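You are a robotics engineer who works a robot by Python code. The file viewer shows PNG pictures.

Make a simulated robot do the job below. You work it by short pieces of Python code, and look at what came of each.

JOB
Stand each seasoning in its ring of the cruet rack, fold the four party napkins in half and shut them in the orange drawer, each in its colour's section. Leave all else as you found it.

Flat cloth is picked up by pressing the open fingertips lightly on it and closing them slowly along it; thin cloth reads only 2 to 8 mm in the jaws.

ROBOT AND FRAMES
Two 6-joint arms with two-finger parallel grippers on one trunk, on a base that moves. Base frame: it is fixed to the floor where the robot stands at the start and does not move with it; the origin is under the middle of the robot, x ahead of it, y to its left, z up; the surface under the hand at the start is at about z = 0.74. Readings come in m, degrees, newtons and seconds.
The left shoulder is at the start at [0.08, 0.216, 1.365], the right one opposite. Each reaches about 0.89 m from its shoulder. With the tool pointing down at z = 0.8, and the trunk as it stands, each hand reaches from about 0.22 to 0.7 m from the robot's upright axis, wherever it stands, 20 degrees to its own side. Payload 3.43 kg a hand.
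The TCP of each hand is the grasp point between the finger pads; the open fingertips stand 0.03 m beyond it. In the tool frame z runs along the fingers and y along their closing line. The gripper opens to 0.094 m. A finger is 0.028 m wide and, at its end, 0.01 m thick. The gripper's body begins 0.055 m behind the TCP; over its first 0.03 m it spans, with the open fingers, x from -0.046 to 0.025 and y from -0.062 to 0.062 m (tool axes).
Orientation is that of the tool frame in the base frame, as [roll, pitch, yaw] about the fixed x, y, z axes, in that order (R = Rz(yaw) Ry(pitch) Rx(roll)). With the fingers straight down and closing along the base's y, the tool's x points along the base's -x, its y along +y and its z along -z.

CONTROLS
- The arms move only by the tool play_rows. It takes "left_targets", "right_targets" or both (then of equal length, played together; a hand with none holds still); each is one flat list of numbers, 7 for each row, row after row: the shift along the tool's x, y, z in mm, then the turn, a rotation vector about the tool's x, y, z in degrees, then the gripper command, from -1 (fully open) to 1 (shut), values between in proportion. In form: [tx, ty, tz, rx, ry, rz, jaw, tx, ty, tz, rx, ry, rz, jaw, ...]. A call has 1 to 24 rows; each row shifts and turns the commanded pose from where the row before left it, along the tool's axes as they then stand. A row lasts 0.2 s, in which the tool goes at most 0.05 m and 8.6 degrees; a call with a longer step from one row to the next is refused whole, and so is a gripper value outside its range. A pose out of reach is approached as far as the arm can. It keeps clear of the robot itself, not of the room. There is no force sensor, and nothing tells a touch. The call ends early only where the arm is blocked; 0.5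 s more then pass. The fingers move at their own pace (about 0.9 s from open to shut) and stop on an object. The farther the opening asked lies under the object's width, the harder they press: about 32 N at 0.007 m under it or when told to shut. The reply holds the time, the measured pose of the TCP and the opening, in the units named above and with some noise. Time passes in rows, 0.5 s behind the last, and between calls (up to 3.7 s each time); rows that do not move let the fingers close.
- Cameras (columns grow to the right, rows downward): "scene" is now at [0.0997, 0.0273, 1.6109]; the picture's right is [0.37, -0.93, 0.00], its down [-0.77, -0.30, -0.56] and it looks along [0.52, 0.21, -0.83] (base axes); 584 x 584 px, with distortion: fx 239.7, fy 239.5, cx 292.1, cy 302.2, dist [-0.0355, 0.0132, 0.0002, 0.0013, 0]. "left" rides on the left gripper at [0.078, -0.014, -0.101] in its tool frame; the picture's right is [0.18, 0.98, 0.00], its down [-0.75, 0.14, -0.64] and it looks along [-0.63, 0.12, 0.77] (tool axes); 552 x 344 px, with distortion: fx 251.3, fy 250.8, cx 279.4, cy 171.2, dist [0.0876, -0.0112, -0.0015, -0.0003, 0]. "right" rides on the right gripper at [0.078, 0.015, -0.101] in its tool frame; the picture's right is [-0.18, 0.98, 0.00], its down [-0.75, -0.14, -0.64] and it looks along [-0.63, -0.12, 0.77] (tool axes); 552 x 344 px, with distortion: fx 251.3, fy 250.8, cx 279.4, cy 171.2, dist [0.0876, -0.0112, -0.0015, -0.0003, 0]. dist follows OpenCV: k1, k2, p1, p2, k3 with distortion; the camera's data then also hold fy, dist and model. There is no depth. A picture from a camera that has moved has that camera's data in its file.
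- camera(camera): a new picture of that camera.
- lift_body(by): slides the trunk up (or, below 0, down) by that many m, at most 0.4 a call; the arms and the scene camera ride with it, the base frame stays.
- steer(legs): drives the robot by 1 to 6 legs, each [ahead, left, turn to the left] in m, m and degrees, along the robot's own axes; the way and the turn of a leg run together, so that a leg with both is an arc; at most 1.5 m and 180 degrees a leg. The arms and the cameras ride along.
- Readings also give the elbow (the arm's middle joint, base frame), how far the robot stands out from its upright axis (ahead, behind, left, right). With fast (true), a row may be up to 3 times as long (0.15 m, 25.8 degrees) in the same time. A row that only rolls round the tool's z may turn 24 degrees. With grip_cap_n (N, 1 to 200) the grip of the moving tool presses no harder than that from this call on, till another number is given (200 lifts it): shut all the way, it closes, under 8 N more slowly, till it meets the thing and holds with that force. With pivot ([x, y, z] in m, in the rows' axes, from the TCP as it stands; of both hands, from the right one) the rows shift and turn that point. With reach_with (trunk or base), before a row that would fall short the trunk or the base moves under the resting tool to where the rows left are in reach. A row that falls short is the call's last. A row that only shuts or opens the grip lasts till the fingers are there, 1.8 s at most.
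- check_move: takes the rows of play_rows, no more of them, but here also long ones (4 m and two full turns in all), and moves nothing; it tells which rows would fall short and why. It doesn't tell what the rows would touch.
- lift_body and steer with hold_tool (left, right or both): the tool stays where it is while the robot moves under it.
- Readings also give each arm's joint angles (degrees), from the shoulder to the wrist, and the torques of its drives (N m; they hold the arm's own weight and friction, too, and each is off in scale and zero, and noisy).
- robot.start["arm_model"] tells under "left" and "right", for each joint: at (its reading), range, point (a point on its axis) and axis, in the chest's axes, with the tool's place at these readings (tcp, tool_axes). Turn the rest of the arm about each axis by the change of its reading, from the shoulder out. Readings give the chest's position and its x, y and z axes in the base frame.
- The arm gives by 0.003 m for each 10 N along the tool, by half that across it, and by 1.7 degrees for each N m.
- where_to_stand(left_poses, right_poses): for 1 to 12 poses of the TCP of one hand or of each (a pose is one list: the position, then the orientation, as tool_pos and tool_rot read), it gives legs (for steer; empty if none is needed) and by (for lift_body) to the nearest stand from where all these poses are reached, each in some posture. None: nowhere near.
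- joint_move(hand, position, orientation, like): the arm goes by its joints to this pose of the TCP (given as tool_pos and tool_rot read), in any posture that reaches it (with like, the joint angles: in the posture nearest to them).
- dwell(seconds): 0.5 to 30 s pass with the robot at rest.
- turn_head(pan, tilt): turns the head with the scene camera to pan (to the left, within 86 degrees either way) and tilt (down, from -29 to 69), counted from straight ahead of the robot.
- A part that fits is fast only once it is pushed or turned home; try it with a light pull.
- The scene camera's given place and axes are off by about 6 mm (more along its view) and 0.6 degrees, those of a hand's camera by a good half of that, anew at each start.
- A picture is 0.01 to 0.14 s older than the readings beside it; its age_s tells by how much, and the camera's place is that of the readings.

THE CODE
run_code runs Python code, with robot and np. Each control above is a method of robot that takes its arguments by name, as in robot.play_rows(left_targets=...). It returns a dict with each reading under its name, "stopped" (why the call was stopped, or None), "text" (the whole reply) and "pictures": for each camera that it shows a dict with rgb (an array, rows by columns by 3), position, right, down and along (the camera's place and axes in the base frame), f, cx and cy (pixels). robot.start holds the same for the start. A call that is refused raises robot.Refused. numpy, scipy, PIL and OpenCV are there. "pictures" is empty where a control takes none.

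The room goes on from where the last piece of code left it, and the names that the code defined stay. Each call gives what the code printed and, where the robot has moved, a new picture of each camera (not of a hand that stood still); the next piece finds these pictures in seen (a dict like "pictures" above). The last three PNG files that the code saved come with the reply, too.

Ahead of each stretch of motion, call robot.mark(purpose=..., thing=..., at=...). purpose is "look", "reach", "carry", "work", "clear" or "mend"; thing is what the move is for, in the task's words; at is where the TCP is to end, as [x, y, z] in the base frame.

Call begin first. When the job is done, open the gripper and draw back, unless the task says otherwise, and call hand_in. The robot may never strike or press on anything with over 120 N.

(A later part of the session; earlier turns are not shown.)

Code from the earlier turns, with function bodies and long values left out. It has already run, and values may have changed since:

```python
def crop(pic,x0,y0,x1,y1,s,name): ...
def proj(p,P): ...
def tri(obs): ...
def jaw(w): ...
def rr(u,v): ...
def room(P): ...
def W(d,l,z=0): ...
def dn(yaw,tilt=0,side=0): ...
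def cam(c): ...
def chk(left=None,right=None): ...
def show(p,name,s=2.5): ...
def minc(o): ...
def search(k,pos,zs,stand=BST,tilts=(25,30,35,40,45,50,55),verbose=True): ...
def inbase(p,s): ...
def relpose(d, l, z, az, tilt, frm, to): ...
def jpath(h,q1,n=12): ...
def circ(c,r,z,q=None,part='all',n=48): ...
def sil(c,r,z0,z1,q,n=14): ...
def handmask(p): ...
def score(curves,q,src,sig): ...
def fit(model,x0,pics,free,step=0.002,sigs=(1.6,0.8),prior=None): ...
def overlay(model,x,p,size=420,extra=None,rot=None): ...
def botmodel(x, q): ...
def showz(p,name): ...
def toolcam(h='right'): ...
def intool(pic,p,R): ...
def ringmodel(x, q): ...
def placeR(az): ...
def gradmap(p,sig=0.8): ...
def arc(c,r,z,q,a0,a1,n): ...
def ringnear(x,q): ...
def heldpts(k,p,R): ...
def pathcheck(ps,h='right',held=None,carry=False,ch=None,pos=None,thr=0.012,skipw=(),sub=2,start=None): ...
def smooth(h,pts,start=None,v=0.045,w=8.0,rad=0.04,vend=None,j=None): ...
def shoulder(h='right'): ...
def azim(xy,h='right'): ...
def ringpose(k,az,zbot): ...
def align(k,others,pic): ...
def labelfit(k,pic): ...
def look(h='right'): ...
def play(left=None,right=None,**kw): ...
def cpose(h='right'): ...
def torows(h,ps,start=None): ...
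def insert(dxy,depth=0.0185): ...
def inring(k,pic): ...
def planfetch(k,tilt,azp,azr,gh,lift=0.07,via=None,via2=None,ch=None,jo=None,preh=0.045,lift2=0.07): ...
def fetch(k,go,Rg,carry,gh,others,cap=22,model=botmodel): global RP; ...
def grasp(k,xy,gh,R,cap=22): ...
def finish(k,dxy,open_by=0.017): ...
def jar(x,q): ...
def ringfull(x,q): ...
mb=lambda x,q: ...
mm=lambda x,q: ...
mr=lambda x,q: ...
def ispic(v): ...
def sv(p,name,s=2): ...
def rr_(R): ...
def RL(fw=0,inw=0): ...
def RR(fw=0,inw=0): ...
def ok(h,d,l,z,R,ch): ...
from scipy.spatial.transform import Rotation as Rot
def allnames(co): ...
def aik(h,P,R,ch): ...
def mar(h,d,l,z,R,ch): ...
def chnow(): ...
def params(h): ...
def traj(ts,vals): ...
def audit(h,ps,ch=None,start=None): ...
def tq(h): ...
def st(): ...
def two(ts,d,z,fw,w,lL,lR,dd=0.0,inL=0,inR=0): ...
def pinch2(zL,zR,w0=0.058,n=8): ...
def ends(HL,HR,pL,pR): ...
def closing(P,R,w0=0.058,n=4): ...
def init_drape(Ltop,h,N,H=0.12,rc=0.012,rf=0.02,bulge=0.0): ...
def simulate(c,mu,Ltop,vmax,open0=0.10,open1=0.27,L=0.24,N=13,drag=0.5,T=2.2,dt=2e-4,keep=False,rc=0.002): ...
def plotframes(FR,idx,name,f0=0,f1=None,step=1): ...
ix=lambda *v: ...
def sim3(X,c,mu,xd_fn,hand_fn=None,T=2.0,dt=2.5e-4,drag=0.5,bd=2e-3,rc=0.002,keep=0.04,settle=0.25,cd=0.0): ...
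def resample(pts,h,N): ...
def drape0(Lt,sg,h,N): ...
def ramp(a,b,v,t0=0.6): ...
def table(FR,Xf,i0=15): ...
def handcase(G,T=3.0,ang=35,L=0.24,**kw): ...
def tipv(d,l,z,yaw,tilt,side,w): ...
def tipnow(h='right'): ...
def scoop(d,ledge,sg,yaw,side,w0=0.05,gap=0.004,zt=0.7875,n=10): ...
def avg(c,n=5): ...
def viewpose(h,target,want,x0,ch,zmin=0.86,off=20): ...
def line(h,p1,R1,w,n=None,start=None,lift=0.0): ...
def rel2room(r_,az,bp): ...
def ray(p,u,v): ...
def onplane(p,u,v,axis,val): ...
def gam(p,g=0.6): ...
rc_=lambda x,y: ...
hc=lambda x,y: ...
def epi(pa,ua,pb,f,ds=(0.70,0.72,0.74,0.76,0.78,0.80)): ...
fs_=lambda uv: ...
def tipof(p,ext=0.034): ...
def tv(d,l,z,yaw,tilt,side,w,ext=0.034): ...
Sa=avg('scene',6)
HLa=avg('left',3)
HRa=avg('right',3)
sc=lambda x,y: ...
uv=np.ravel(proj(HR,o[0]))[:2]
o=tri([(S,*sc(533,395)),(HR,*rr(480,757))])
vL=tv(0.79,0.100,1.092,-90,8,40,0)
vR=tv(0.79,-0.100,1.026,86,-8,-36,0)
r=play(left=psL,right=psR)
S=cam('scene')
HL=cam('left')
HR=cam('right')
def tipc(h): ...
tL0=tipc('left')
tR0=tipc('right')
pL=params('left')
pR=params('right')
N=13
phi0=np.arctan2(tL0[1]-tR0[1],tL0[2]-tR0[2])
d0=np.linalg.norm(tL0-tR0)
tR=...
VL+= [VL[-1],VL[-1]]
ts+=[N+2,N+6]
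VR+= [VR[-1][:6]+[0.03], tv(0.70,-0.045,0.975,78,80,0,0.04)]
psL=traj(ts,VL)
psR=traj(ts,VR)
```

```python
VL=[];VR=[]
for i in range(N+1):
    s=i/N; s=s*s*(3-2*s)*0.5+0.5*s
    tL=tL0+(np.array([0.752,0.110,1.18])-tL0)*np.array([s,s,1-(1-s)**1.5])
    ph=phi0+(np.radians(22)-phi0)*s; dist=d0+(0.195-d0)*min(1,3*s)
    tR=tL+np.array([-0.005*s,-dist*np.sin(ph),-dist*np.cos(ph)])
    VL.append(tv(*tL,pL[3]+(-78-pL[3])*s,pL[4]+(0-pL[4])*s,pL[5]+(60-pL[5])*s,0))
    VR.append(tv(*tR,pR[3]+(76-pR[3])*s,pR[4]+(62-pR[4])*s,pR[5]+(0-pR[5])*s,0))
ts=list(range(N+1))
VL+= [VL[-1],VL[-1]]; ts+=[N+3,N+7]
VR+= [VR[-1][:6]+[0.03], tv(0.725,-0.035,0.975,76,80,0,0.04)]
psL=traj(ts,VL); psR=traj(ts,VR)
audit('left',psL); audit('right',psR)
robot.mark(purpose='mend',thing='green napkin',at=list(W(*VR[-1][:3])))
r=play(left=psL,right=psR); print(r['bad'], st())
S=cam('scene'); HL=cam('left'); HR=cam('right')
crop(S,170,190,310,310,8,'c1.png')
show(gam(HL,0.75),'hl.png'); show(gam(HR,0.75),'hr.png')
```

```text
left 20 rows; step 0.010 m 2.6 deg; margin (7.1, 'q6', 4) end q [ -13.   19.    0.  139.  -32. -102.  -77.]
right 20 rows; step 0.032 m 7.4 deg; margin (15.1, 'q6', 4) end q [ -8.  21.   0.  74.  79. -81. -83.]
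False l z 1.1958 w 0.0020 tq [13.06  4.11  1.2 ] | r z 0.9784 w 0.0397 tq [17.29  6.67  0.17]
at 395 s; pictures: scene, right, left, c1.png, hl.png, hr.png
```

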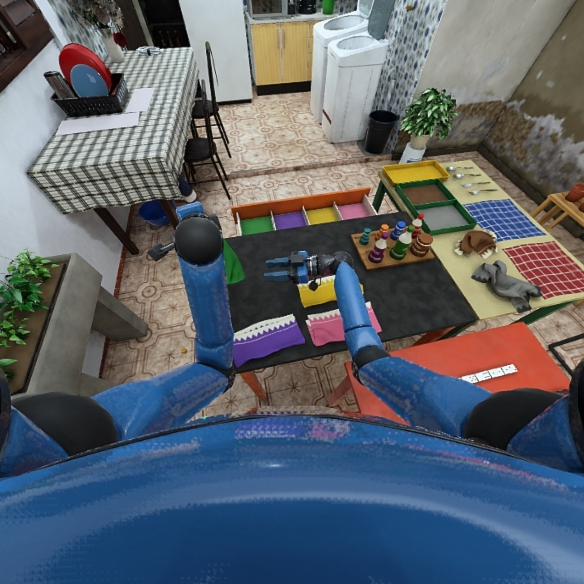

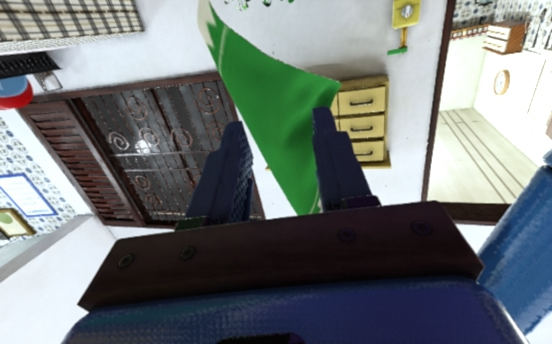

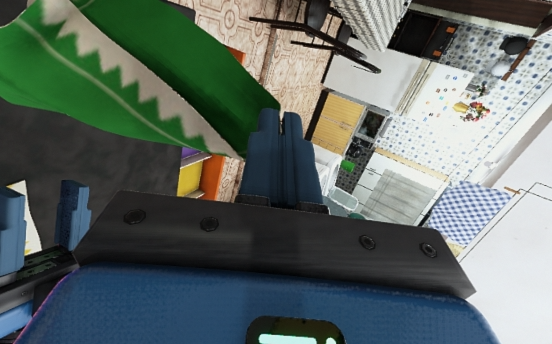

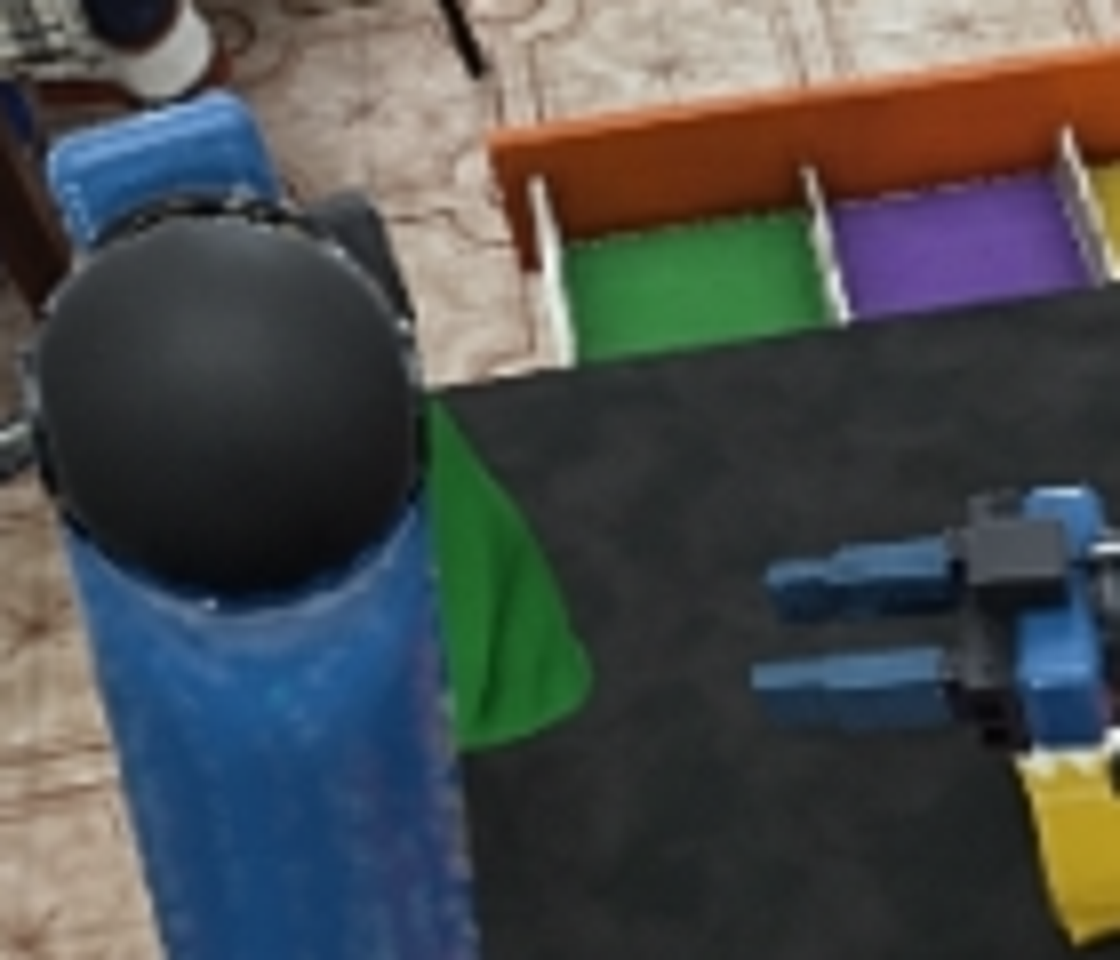

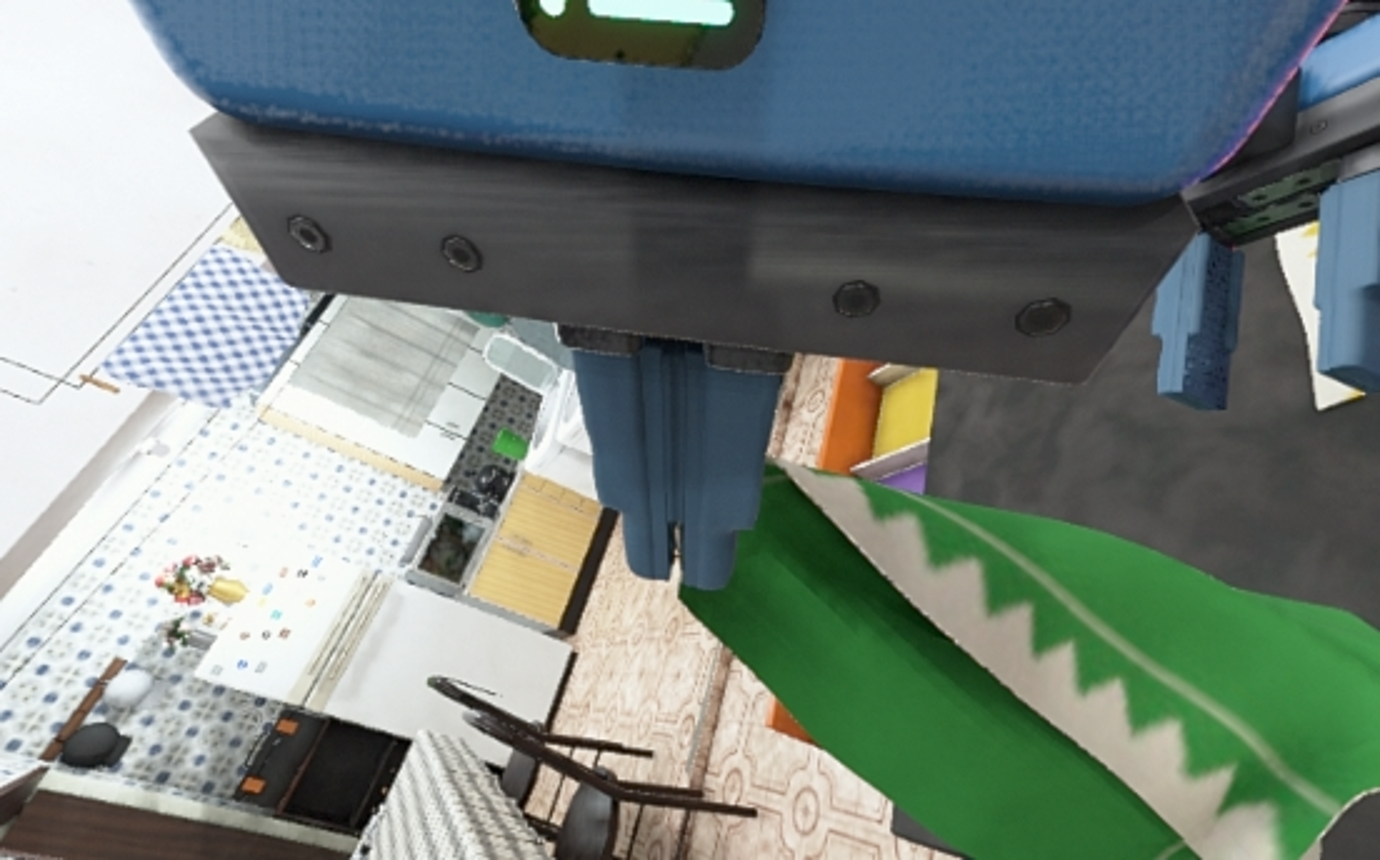

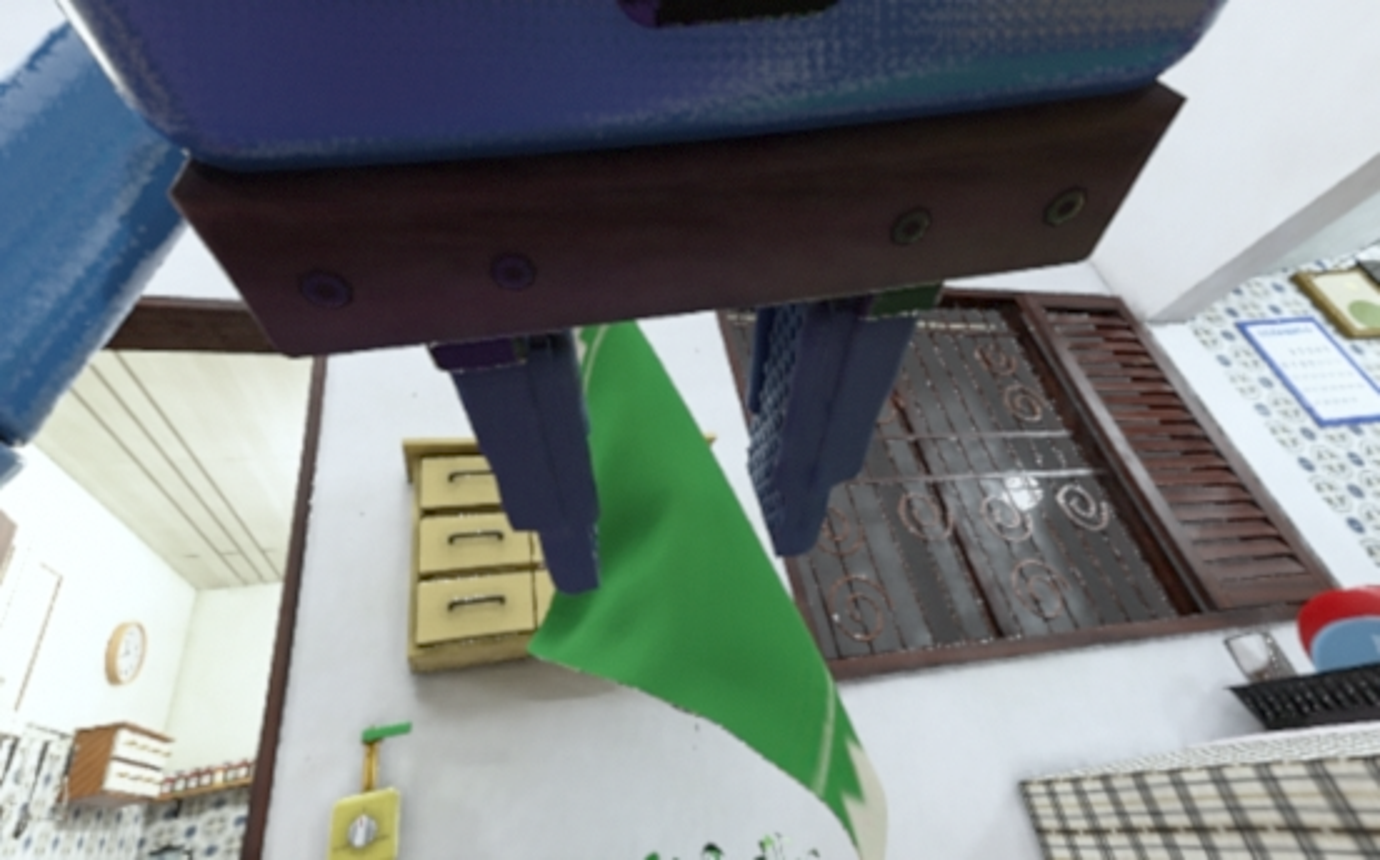

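```python
Sa=avg('scene',5); HLa=avg('left',3); HRa=avg('right',3)
crop(Sa,170,190,310,310,8,'c1.png')
show(gam(HLa,0.75),'hl.png'); show(gam(HRa,0.75),'hr.png')
print(tipnow('left'),tipnow('right'))
```

```text
[0.7496 0.1041 1.1806] [ 0.7234 -0.0441  0.9731]
at 399 s; pictures: c1.png, hl.png, hr.png
```

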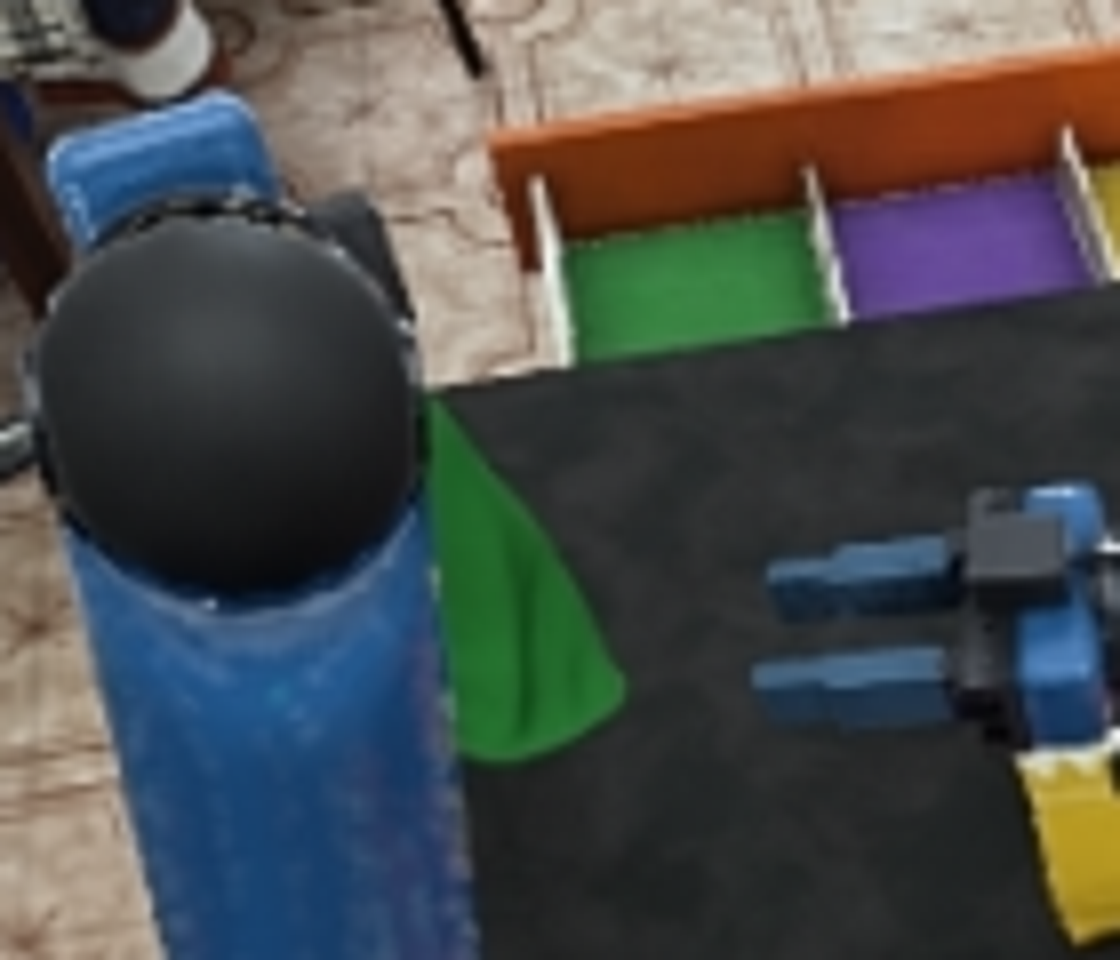

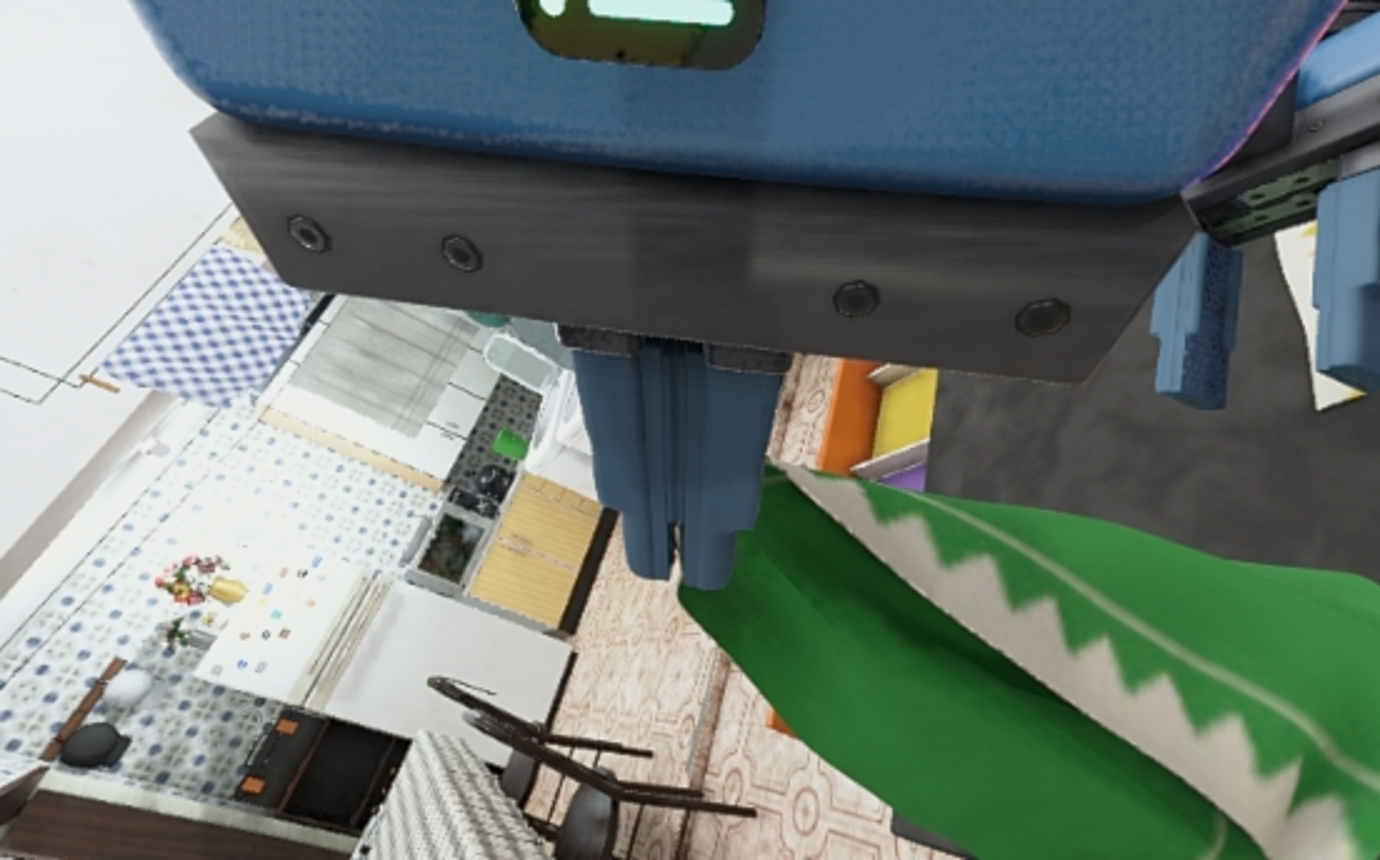

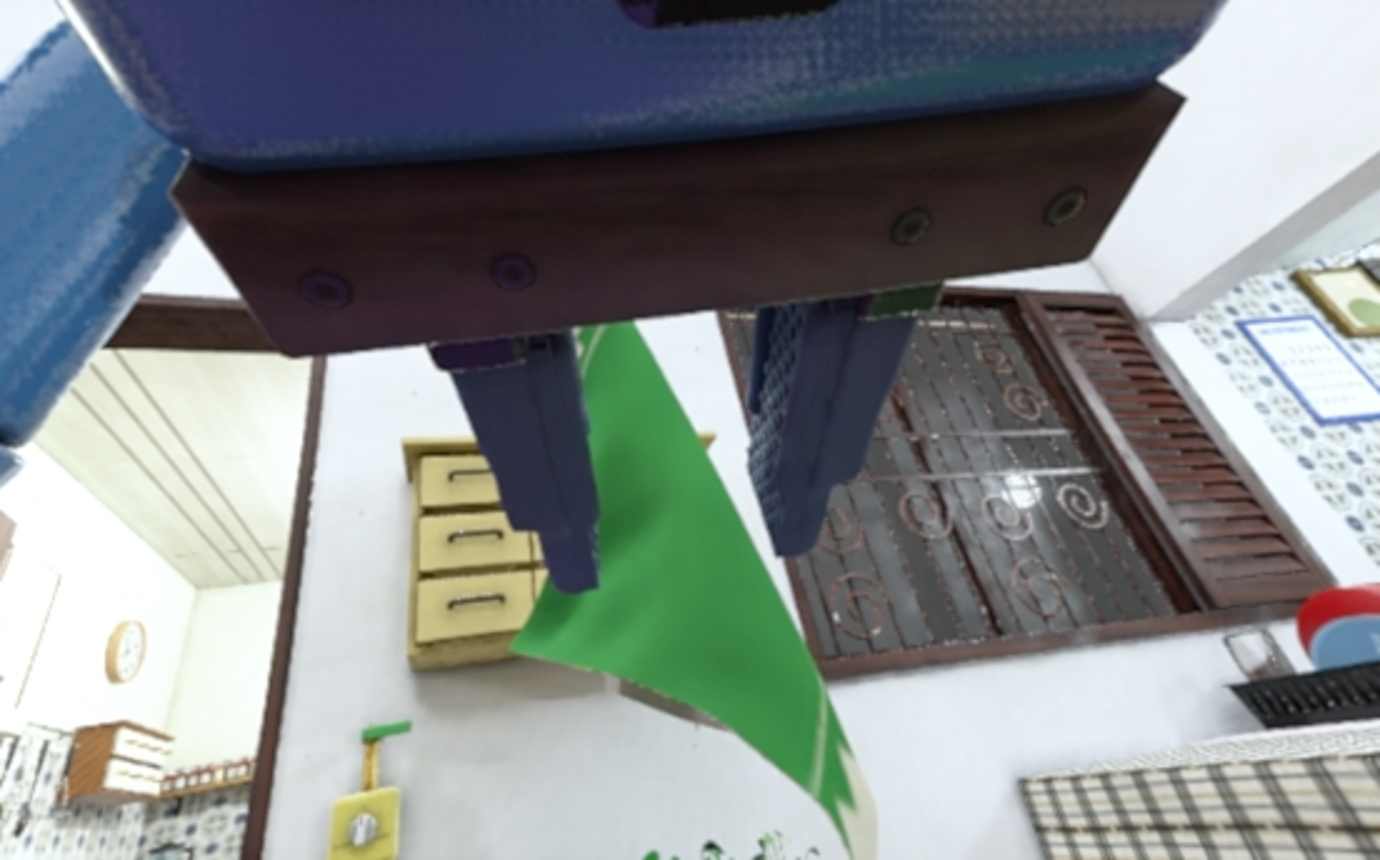

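```python
for h in ('left','right'):
    print(h,[ (j['range']) for j in robot.start['arm_model'][h]['joints']] if 'joints' in robot.start['arm_model'][h] else robot.start['arm_model'][h].keys())
print(psL[-1])
def pose_tip(tip,R,w,ext=0.034):
    return (W(*tip)-R[:,2]*ext,R,w)
def slerp(Ra,Rb,s): return (Rot.from_matrix(Ra)*Rot.from_rotvec(s*(Rot.from_matrix(Ra).inv()*Rot.from_matrix(Rb)).as_rotvec())).as_matrix()
def ease(s,k=0.5): return s*s*(3-2*s)*k+(1-k)*s
tL0=tipc('left'); RL0=cpose('left')[1]; tR0=tipc('right'); RR0=cpose('right')[1]
N=18; psL=[]; psR=[]
wv=psL_w=None
for i in range(1,N+1):
    s=ease(i/N,0.3)
    R=slerp(RL0,dn(-90,0,44),s)@Rot.from_euler('z',-125*s,degrees=True).as_matrix()
    psL.append(pose_tip(tL0+(np.array([0.795,0.035,1.172])-tL0)*s,R,0.0))
    s2=ease(min(1,i/12))
    psR.append(pose_tip(tR0+(np.array([0.665,-0.055,0.955])-tR0)*s2,slerp(RR0,dn(35,82,0),s2),0.04))
```

```text
left dict_keys(['at', 'range', 'point', 'axis', 'slides', 'tcp', 'tool_axes'])
right dict_keys(['at', 'range', 'point', 'axis', 'slides', 'tcp', 'tool_axes'])
(array([0.56558454, 0.46252305, 1.197     ]), array([[-0.68327377,  0.36508114,  0.63233908],
       [ 0.73016228,  0.34163689,  0.59173245],
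       [ 0.        ,  0.8660254 , -0.5       ]]), 1.0)
at 399 s; pictures: none, as the robot has not moved
```

```python
print(robot.start['arm_model']['left']['range'],robot.start['arm_model']['right']['range'], jaw(0.0), jaw(0.04))
def pose_tip(tip,R,w,ext=0.034):
    return (W(*tip)-R[:,2]*ext,R,1.0 if w<=0 else jaw(w))
psL=[]; psR=[]
for i in range(1,N+1):
    s=ease(i/N,0.3)
    R=slerp(RL0,dn(-90,0,44),s)@Rot.from_euler('z',-125*s,degrees=True).as_matrix()
    psL.append(pose_tip(tL0+(np.array([0.795,0.035,1.172])-tL0)*s,R,0.0))
    s2=ease(min(1,i/12))
    psR.append(pose_tip(tR0+(np.array([0.665,-0.055,0.955])-tR0)*s2,slerp(RR0,dn(35,82,0),s2),0.04))
audit('left',psL); audit('right',psR); print(chk(left=psL,right=psR))
print(room(psL[-1][1][:,0]) if False else np.round(psL[-1][1],2), np.round(dn(35,0,0),2))
```

```text
[[-107.0, 107.0], [-18.0, 124.0], [0.0, 0.0], [48.3, 147.0], [-164.0, 164.0], [-115.0, 115.0], [-172.0, 172.0]] [[-107.0, 107.0], [-11.5, 124.0], [0.0, 0.0], [48.3, 147.0], [-164.0, 164.0], [-115.0, 115.0], [-172.0, 172.0]] 1.0 0.15074309978768585
left 18 rows; step 0.005 m 7.6 deg; margin (0.5, 'q6', 17) end q [ -12.   34.    0.  123.  -18. -114.   45.]
right 18 rows; step 0.009 m 4.3 deg; margin (1.1, 'q2', 17) end q [-20. -10.   0. 108.  61. -31. -61.]
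every row is in reach
[[-0.21 -0.78  0.59]
 [-0.8   0.49  0.36]
 [-0.57 -0.4  -0.72]] [[-0.41 -0.91  0.  ]
 [-0.91  0.41  0.  ]
 [ 0.    0.   -1.  ]]
at 402 s; pictures: scene
```

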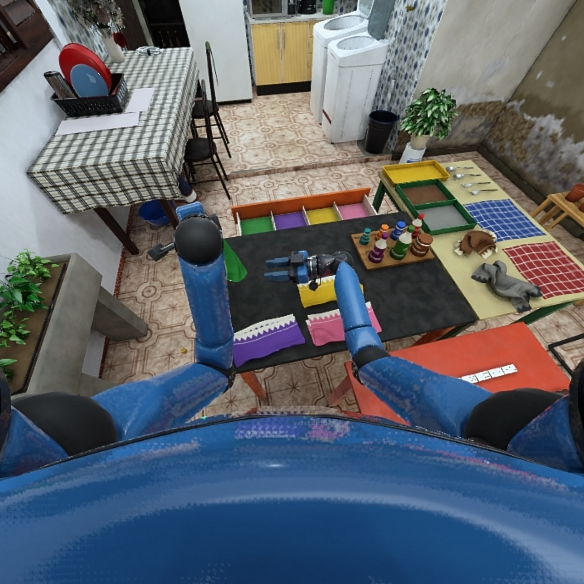

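```python
psL=[]; psR=[]; N=20
for i in range(1,N+1):
    s=ease(i/N,0.2)
    R=slerp(RL0,dn(-90,0,50),s)@Rot.from_euler('z',-150*s,degrees=True).as_matrix()
    psL.append(pose_tip(tL0+(np.array([0.785,0.05,1.172])-tL0)*s,R,0.0))
    s2=ease(min(1,i/10))
    psR.append(pose_tip(tR0+(np.array([0.70,-0.085,0.955])-tR0)*s2,slerp(RR0,dn(60,82,0),s2),0.04))
audit('left',psL); audit('right',psR)
robot.mark(purpose='mend',thing='green napkin',at=list(psL[-1][0]))
r=play(left=psL,right=psR); print(r['bad'], st())
S=cam('scene'); HL=cam('left'); HR=cam('right')
crop(S,190,190,330,310,8,'c1.png')
show(gam(HL,0.75),'hl.png'); show(gam(HR,0.75),'hr.png')
```

```text
left 20 rows; step 0.004 m 7.9 deg; margin (5.8, 'q6', 19) end q [ -11.   28.    0.  130.  -19. -109.   69.]
right 20 rows; step 0.008 m 2.0 deg; margin (18.9, 'q2', 9) end q [ -3.   7.   0.  88.  79. -70. -81.]
False l z 1.1919 w 0.0020 tq [15.21  4.57  1.1 ] | r z 0.9565 w 0.0397 tq [12.51  6.56  0.29]
at 407 s; pictures: scene, right, left, c1.png, hl.png, hr.png
```

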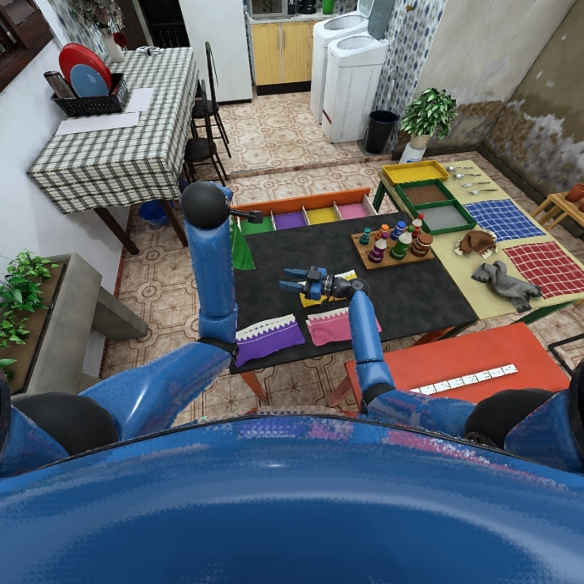

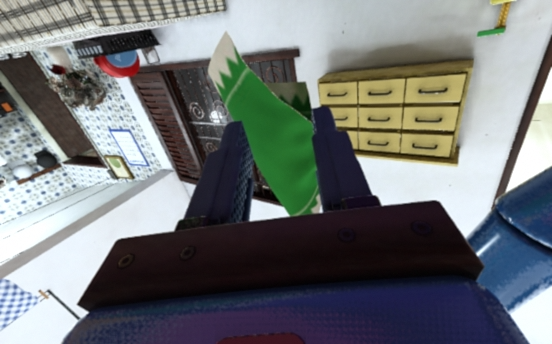

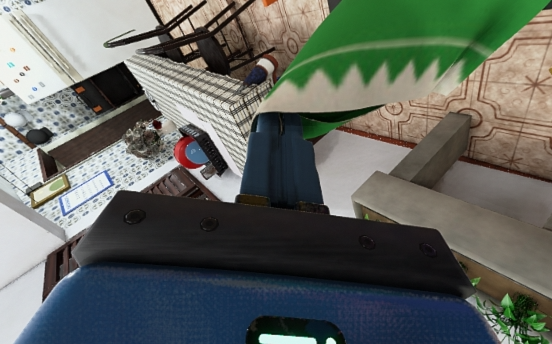

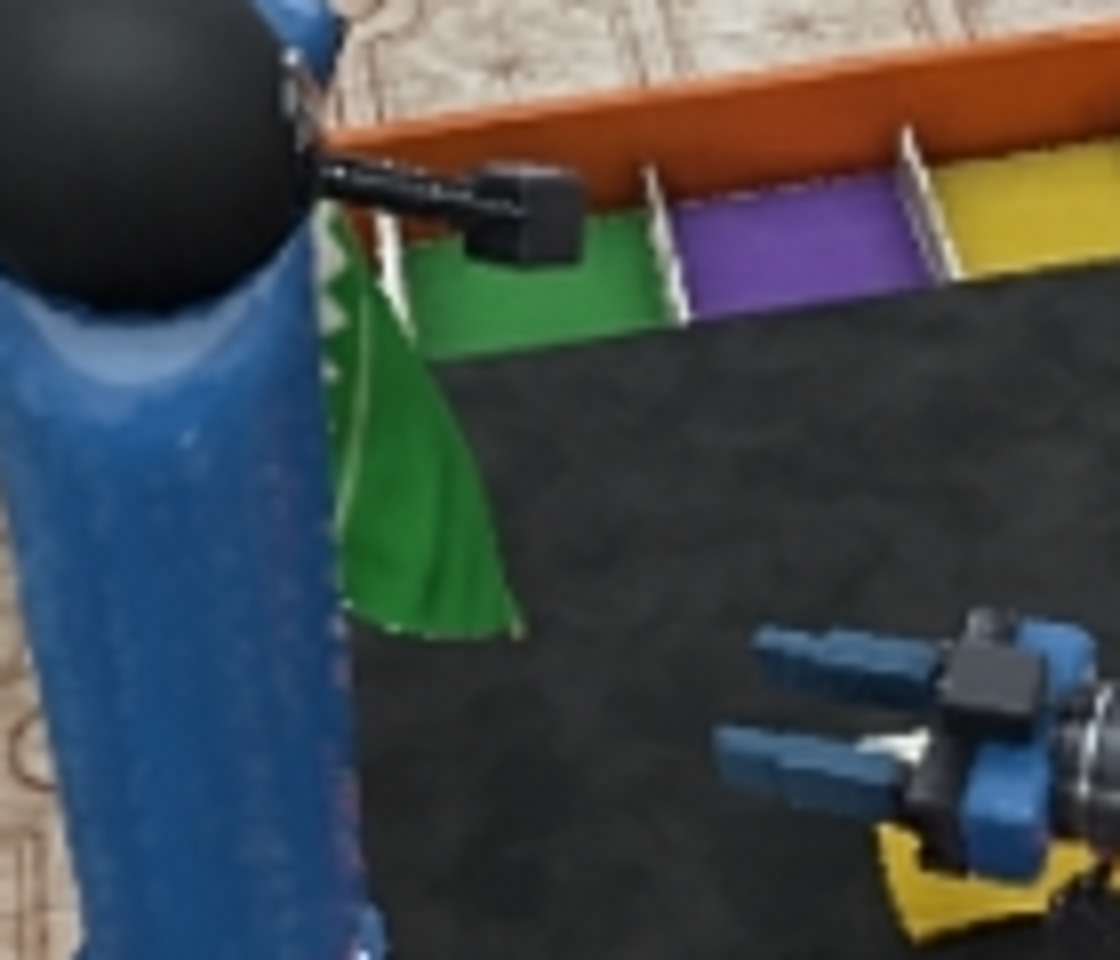

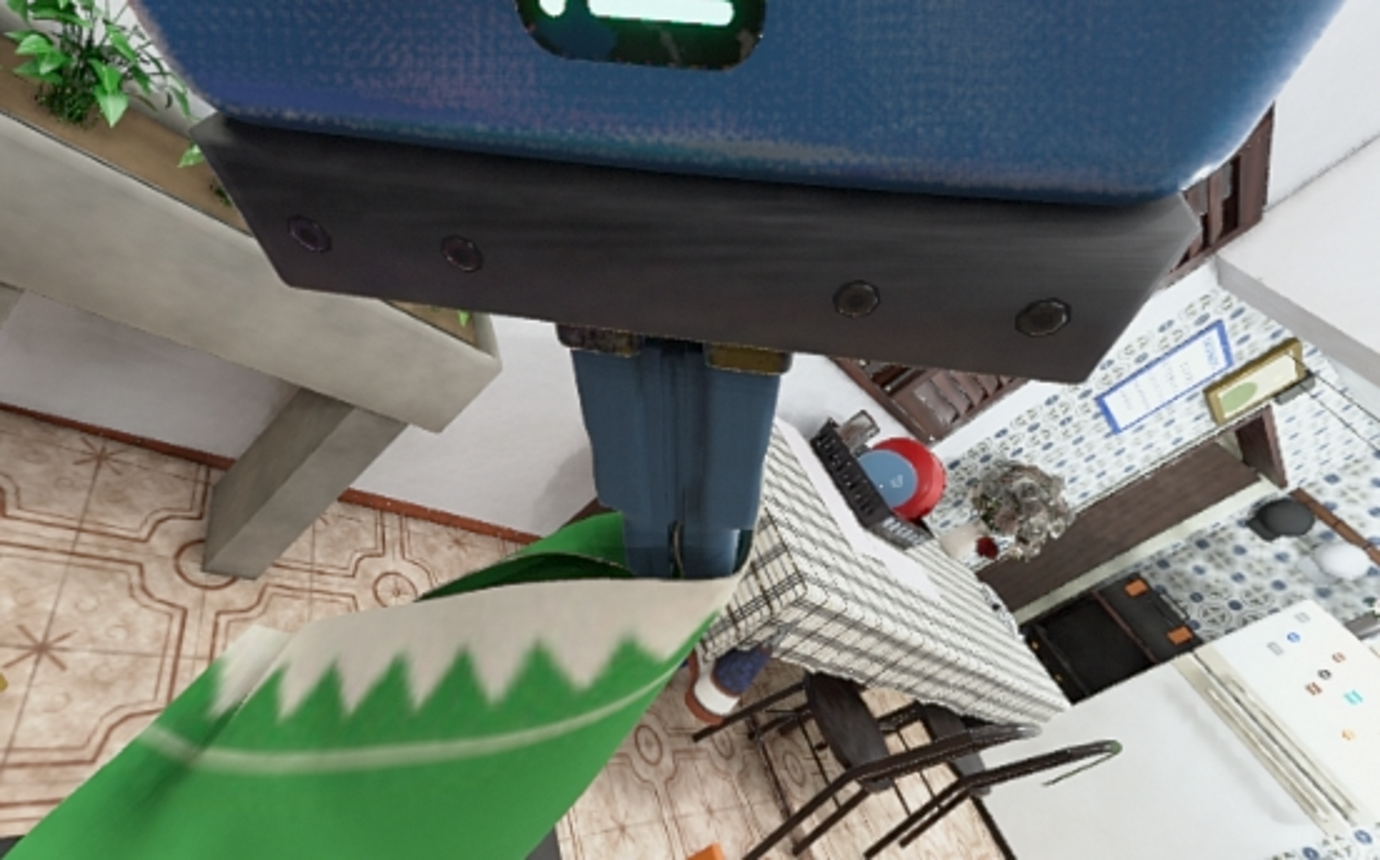

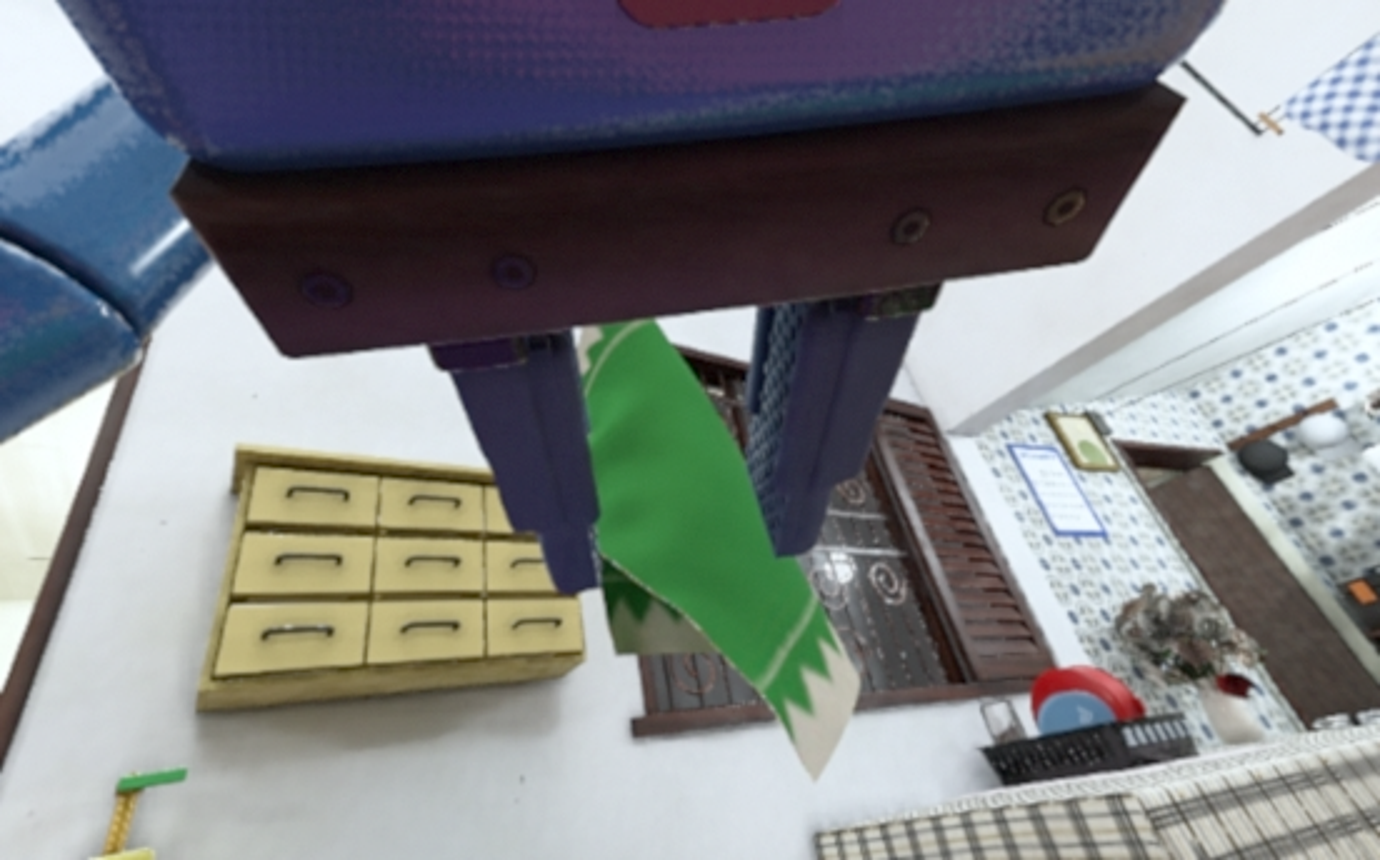

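```python
S=cam('scene'); HL=cam('left'); HR=cam('right')
crop(S,190,190,330,310,8,'c1.png')
show(gam(HL,0.75),'hl.png'); show(gam(HR,0.75),'hr.png')
```

```text
at 411 s; pictures: c1.png, hl.png, hr.png
```

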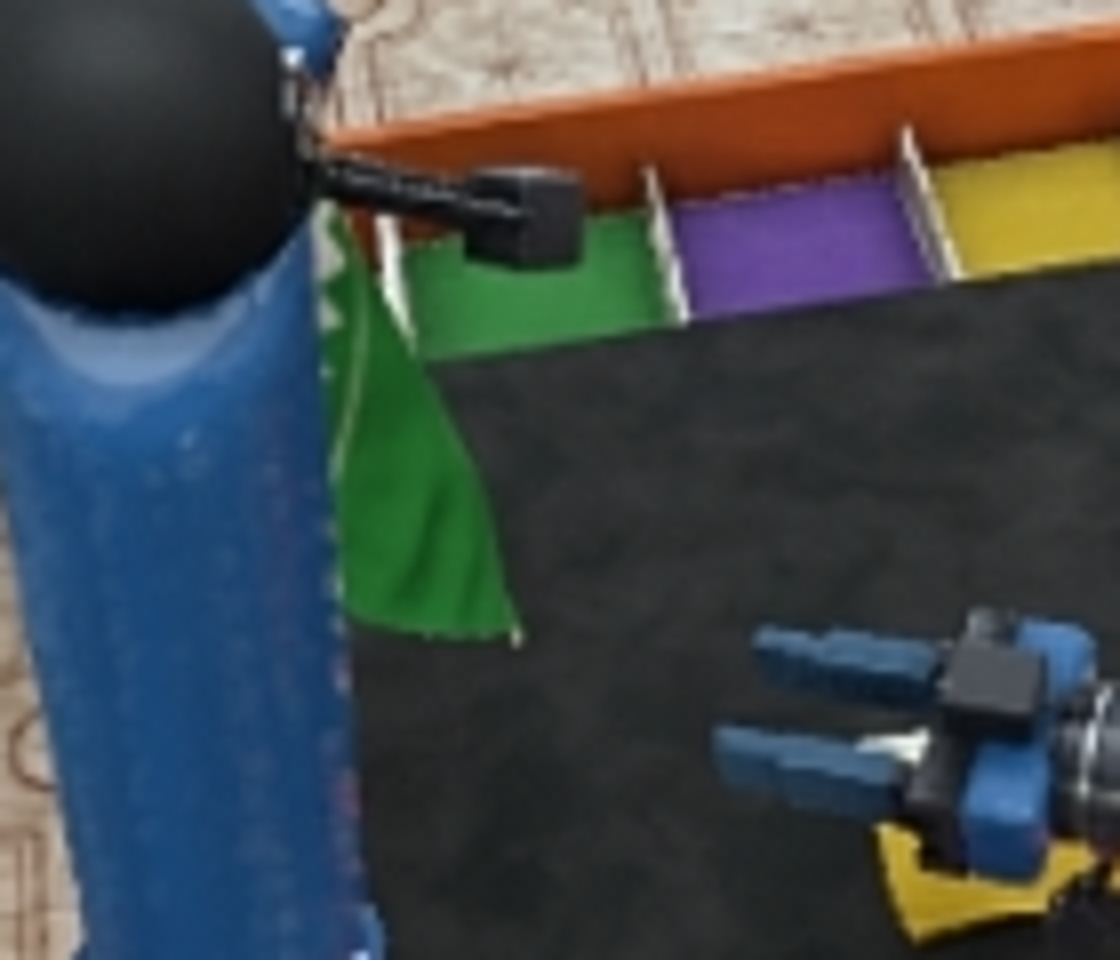

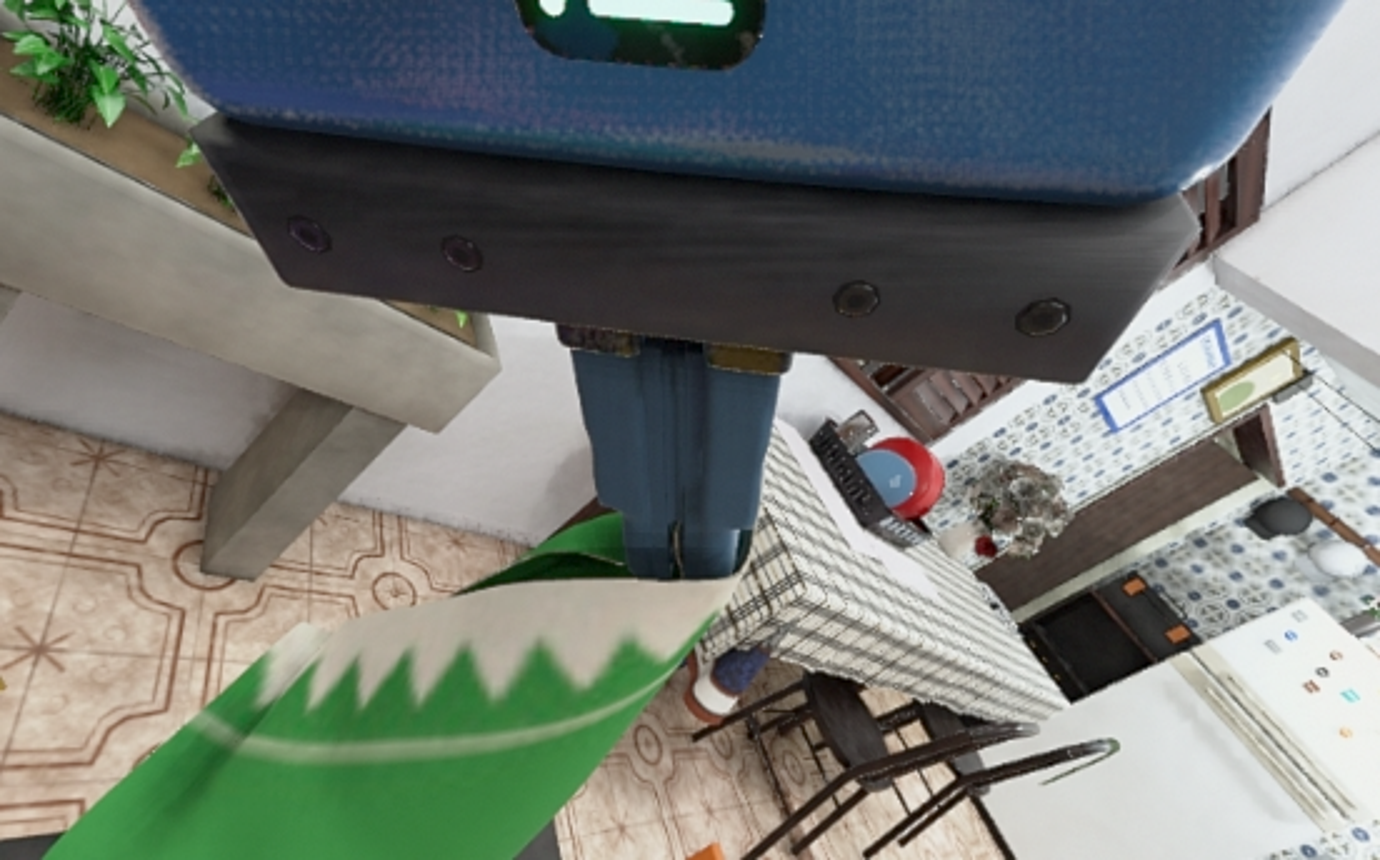

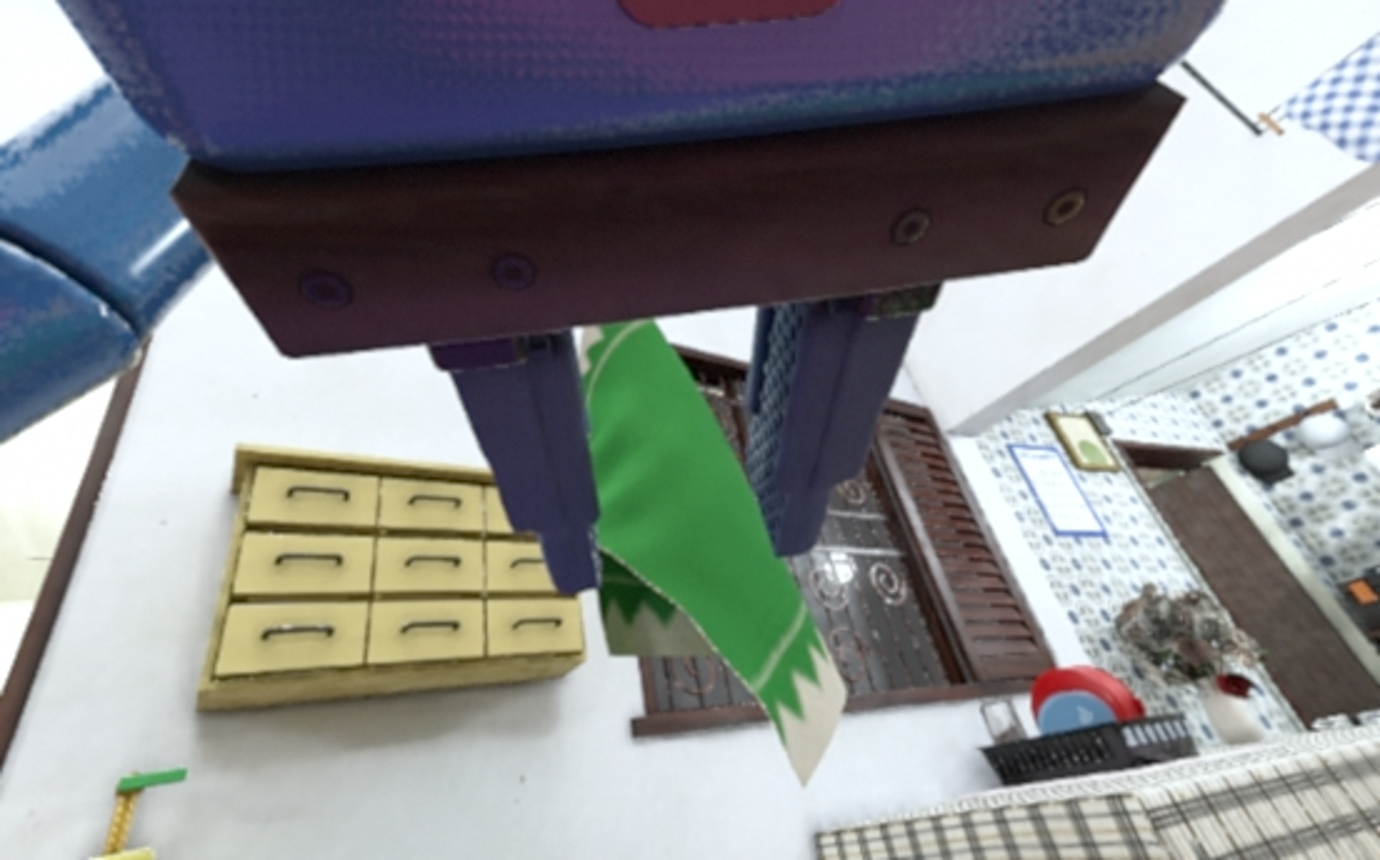

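```python
def Raz(xaz,tilt,taz):
    # tool pointing down, its x at room azimuth xaz, then leaned by tilt toward room azimuth taz
    R=dn(xaz-180,0,0)
    ax=W(-np.sin(np.radians(taz)),np.cos(np.radians(taz)),0)-W(0,0,0)
    return Rot.from_rotvec(-ax*np.radians(tilt)).as_matrix()@R
R=Raz(250,20,0); print(room(R[:,2])-room(np.zeros(3)), room(R[:,0])-room(np.zeros(3)))
ch=chnow()
for tip in ((0.77,-0.14,1.145),(0.80,-0.14,1.145),(0.83,-0.12,1.145),(0.78,-0.2,1.145),(0.82,-0.2,1.145),(0.85,-0.15,1.145)):
    for tl in (10,15,20,25):
        taz=np.degrees(np.arctan2(tip[1]-0.192,tip[0]-0.268))
        R=Raz(250,tl,taz); P=W(*tip)-R[:,2]*0.034
        print(tip,tl,mar('left',*room(P),R,ch))
```

```text
[ 0.342  -0.     -0.9397] [-0.3214 -0.9397 -0.117 ]
(0.77, -0.14, 1.145) 10 (np.float64(-13.181258017267197), 6)
(0.77, -0.14, 1.145) 15 (np.float64(-10.999883247339568), 6)
(0.77, -0.14, 1.145) 20 (np.float64(-8.373070661315111), 6)
(0.77, -0.14, 1.145) 25 (np.float64(-5.293207924711496), 6)
(0.8, -0.14, 1.145) 10 (np.float64(-8.848724991807785), 6)
(0.8, -0.14, 1.145) 15 (np.float64(-6.9672049595044285), 6)
(0.8, -0.14, 1.145) 20 (np.float64(-4.5671562442105085), 6)
(0.8, -0.14, 1.145) 25 (np.float64(-1.6701850980228699), 6)
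(0.83, -0.12, 1.145) 10 (np.float64(-5.969854506515844), 6)
(0.83, -0.12, 1.145) 15 (np.float64(-4.3049600518811815), 6)
(0.83, -0.12, 1.145) 20 (np.float64(-2.080933015112919), 6)
(0.83, -0.12, 1.145) 25 (np.float64(0.6593019427652536), 6)
(0.78, -0.2, 1.145) 10 (np.float64(-5.469450261782697), 6)
(0.78, -0.2, 1.145) 15 (np.float64(-3.848390541422546), 6)
(0.78, -0.2, 1.145) 20 (np.float64(-1.66174230914163), 6)
(0.78, -0.2, 1.145) 25 (np.float64(1.0615701130921593), 6)
(0.82, -0.2, 1.145) 10 (np.float64(1.459449212247037), 6)
(0.82, -0.2, 1.145) 15 (np.float64(2.2713801934291666), 6)
(0.82, -0.2, 1.145) 20 (np.float64(3.924726129232681), 6)
(0.82, -0.2, 1.145) 25 (np.float64(6.243796945252214), 6)
(0.85, -0.15, 1.145) 10 (np.float64(0.9043634796966842), 6)
(0.85, -0.15, 1.145) 15 (np.float64(1.7993408942543567), 6)
(0.85, -0.15, 1.145) 20 (np.float64(3.5058850760398315), 6)
(0.85, -0.15, 1.145) 25 (np.float64(5.849719539832833), 6)
at 411 s; pictures: none, as the robot has not moved
```

```python
tL0=tipc('left'); RL0=cpose('left')[1]; tR0=tipc('right'); RR0=cpose('right')[1]
psL=[]; psR=[]; N=12
RL1=Raz(245,12,-33)
for i in range(1,N+1):
    s=ease(i/N,0.5)
    psL.append(pose_tip(tL0+(np.array([0.838,-0.208,1.153])-tL0)*s,slerp(RL0,RL1,s**1.9),0.0))
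    s2=ease(min(1,i/10))
    psR.append(pose_tip(tR0+(np.array([0.705,-0.315,0.945])-tR0)*s2,slerp(RR0,dn(35,76,0),s2),0.04))
audit('left',psL); audit('right',psR); print(chk(left=psL,right=psR)); pathcheck(psR,'right',0.04)
```

```text
left 12 rows; step 0.027 m 5.6 deg; margin (1.2, 'q6', 8) end q [ -24.   69.    0.   52.   -1. -109.  100.]
right 12 rows; step 0.027 m 3.2 deg; margin (16.6, 'q2', 4) end q [ 21.   7.   0.  92.  72. -72. -76.]
every row is in reach
rows 12 ik 0.0 q2min 5 q4min 88.7 q6min -72 {}
at 414 s; pictures: scene
```

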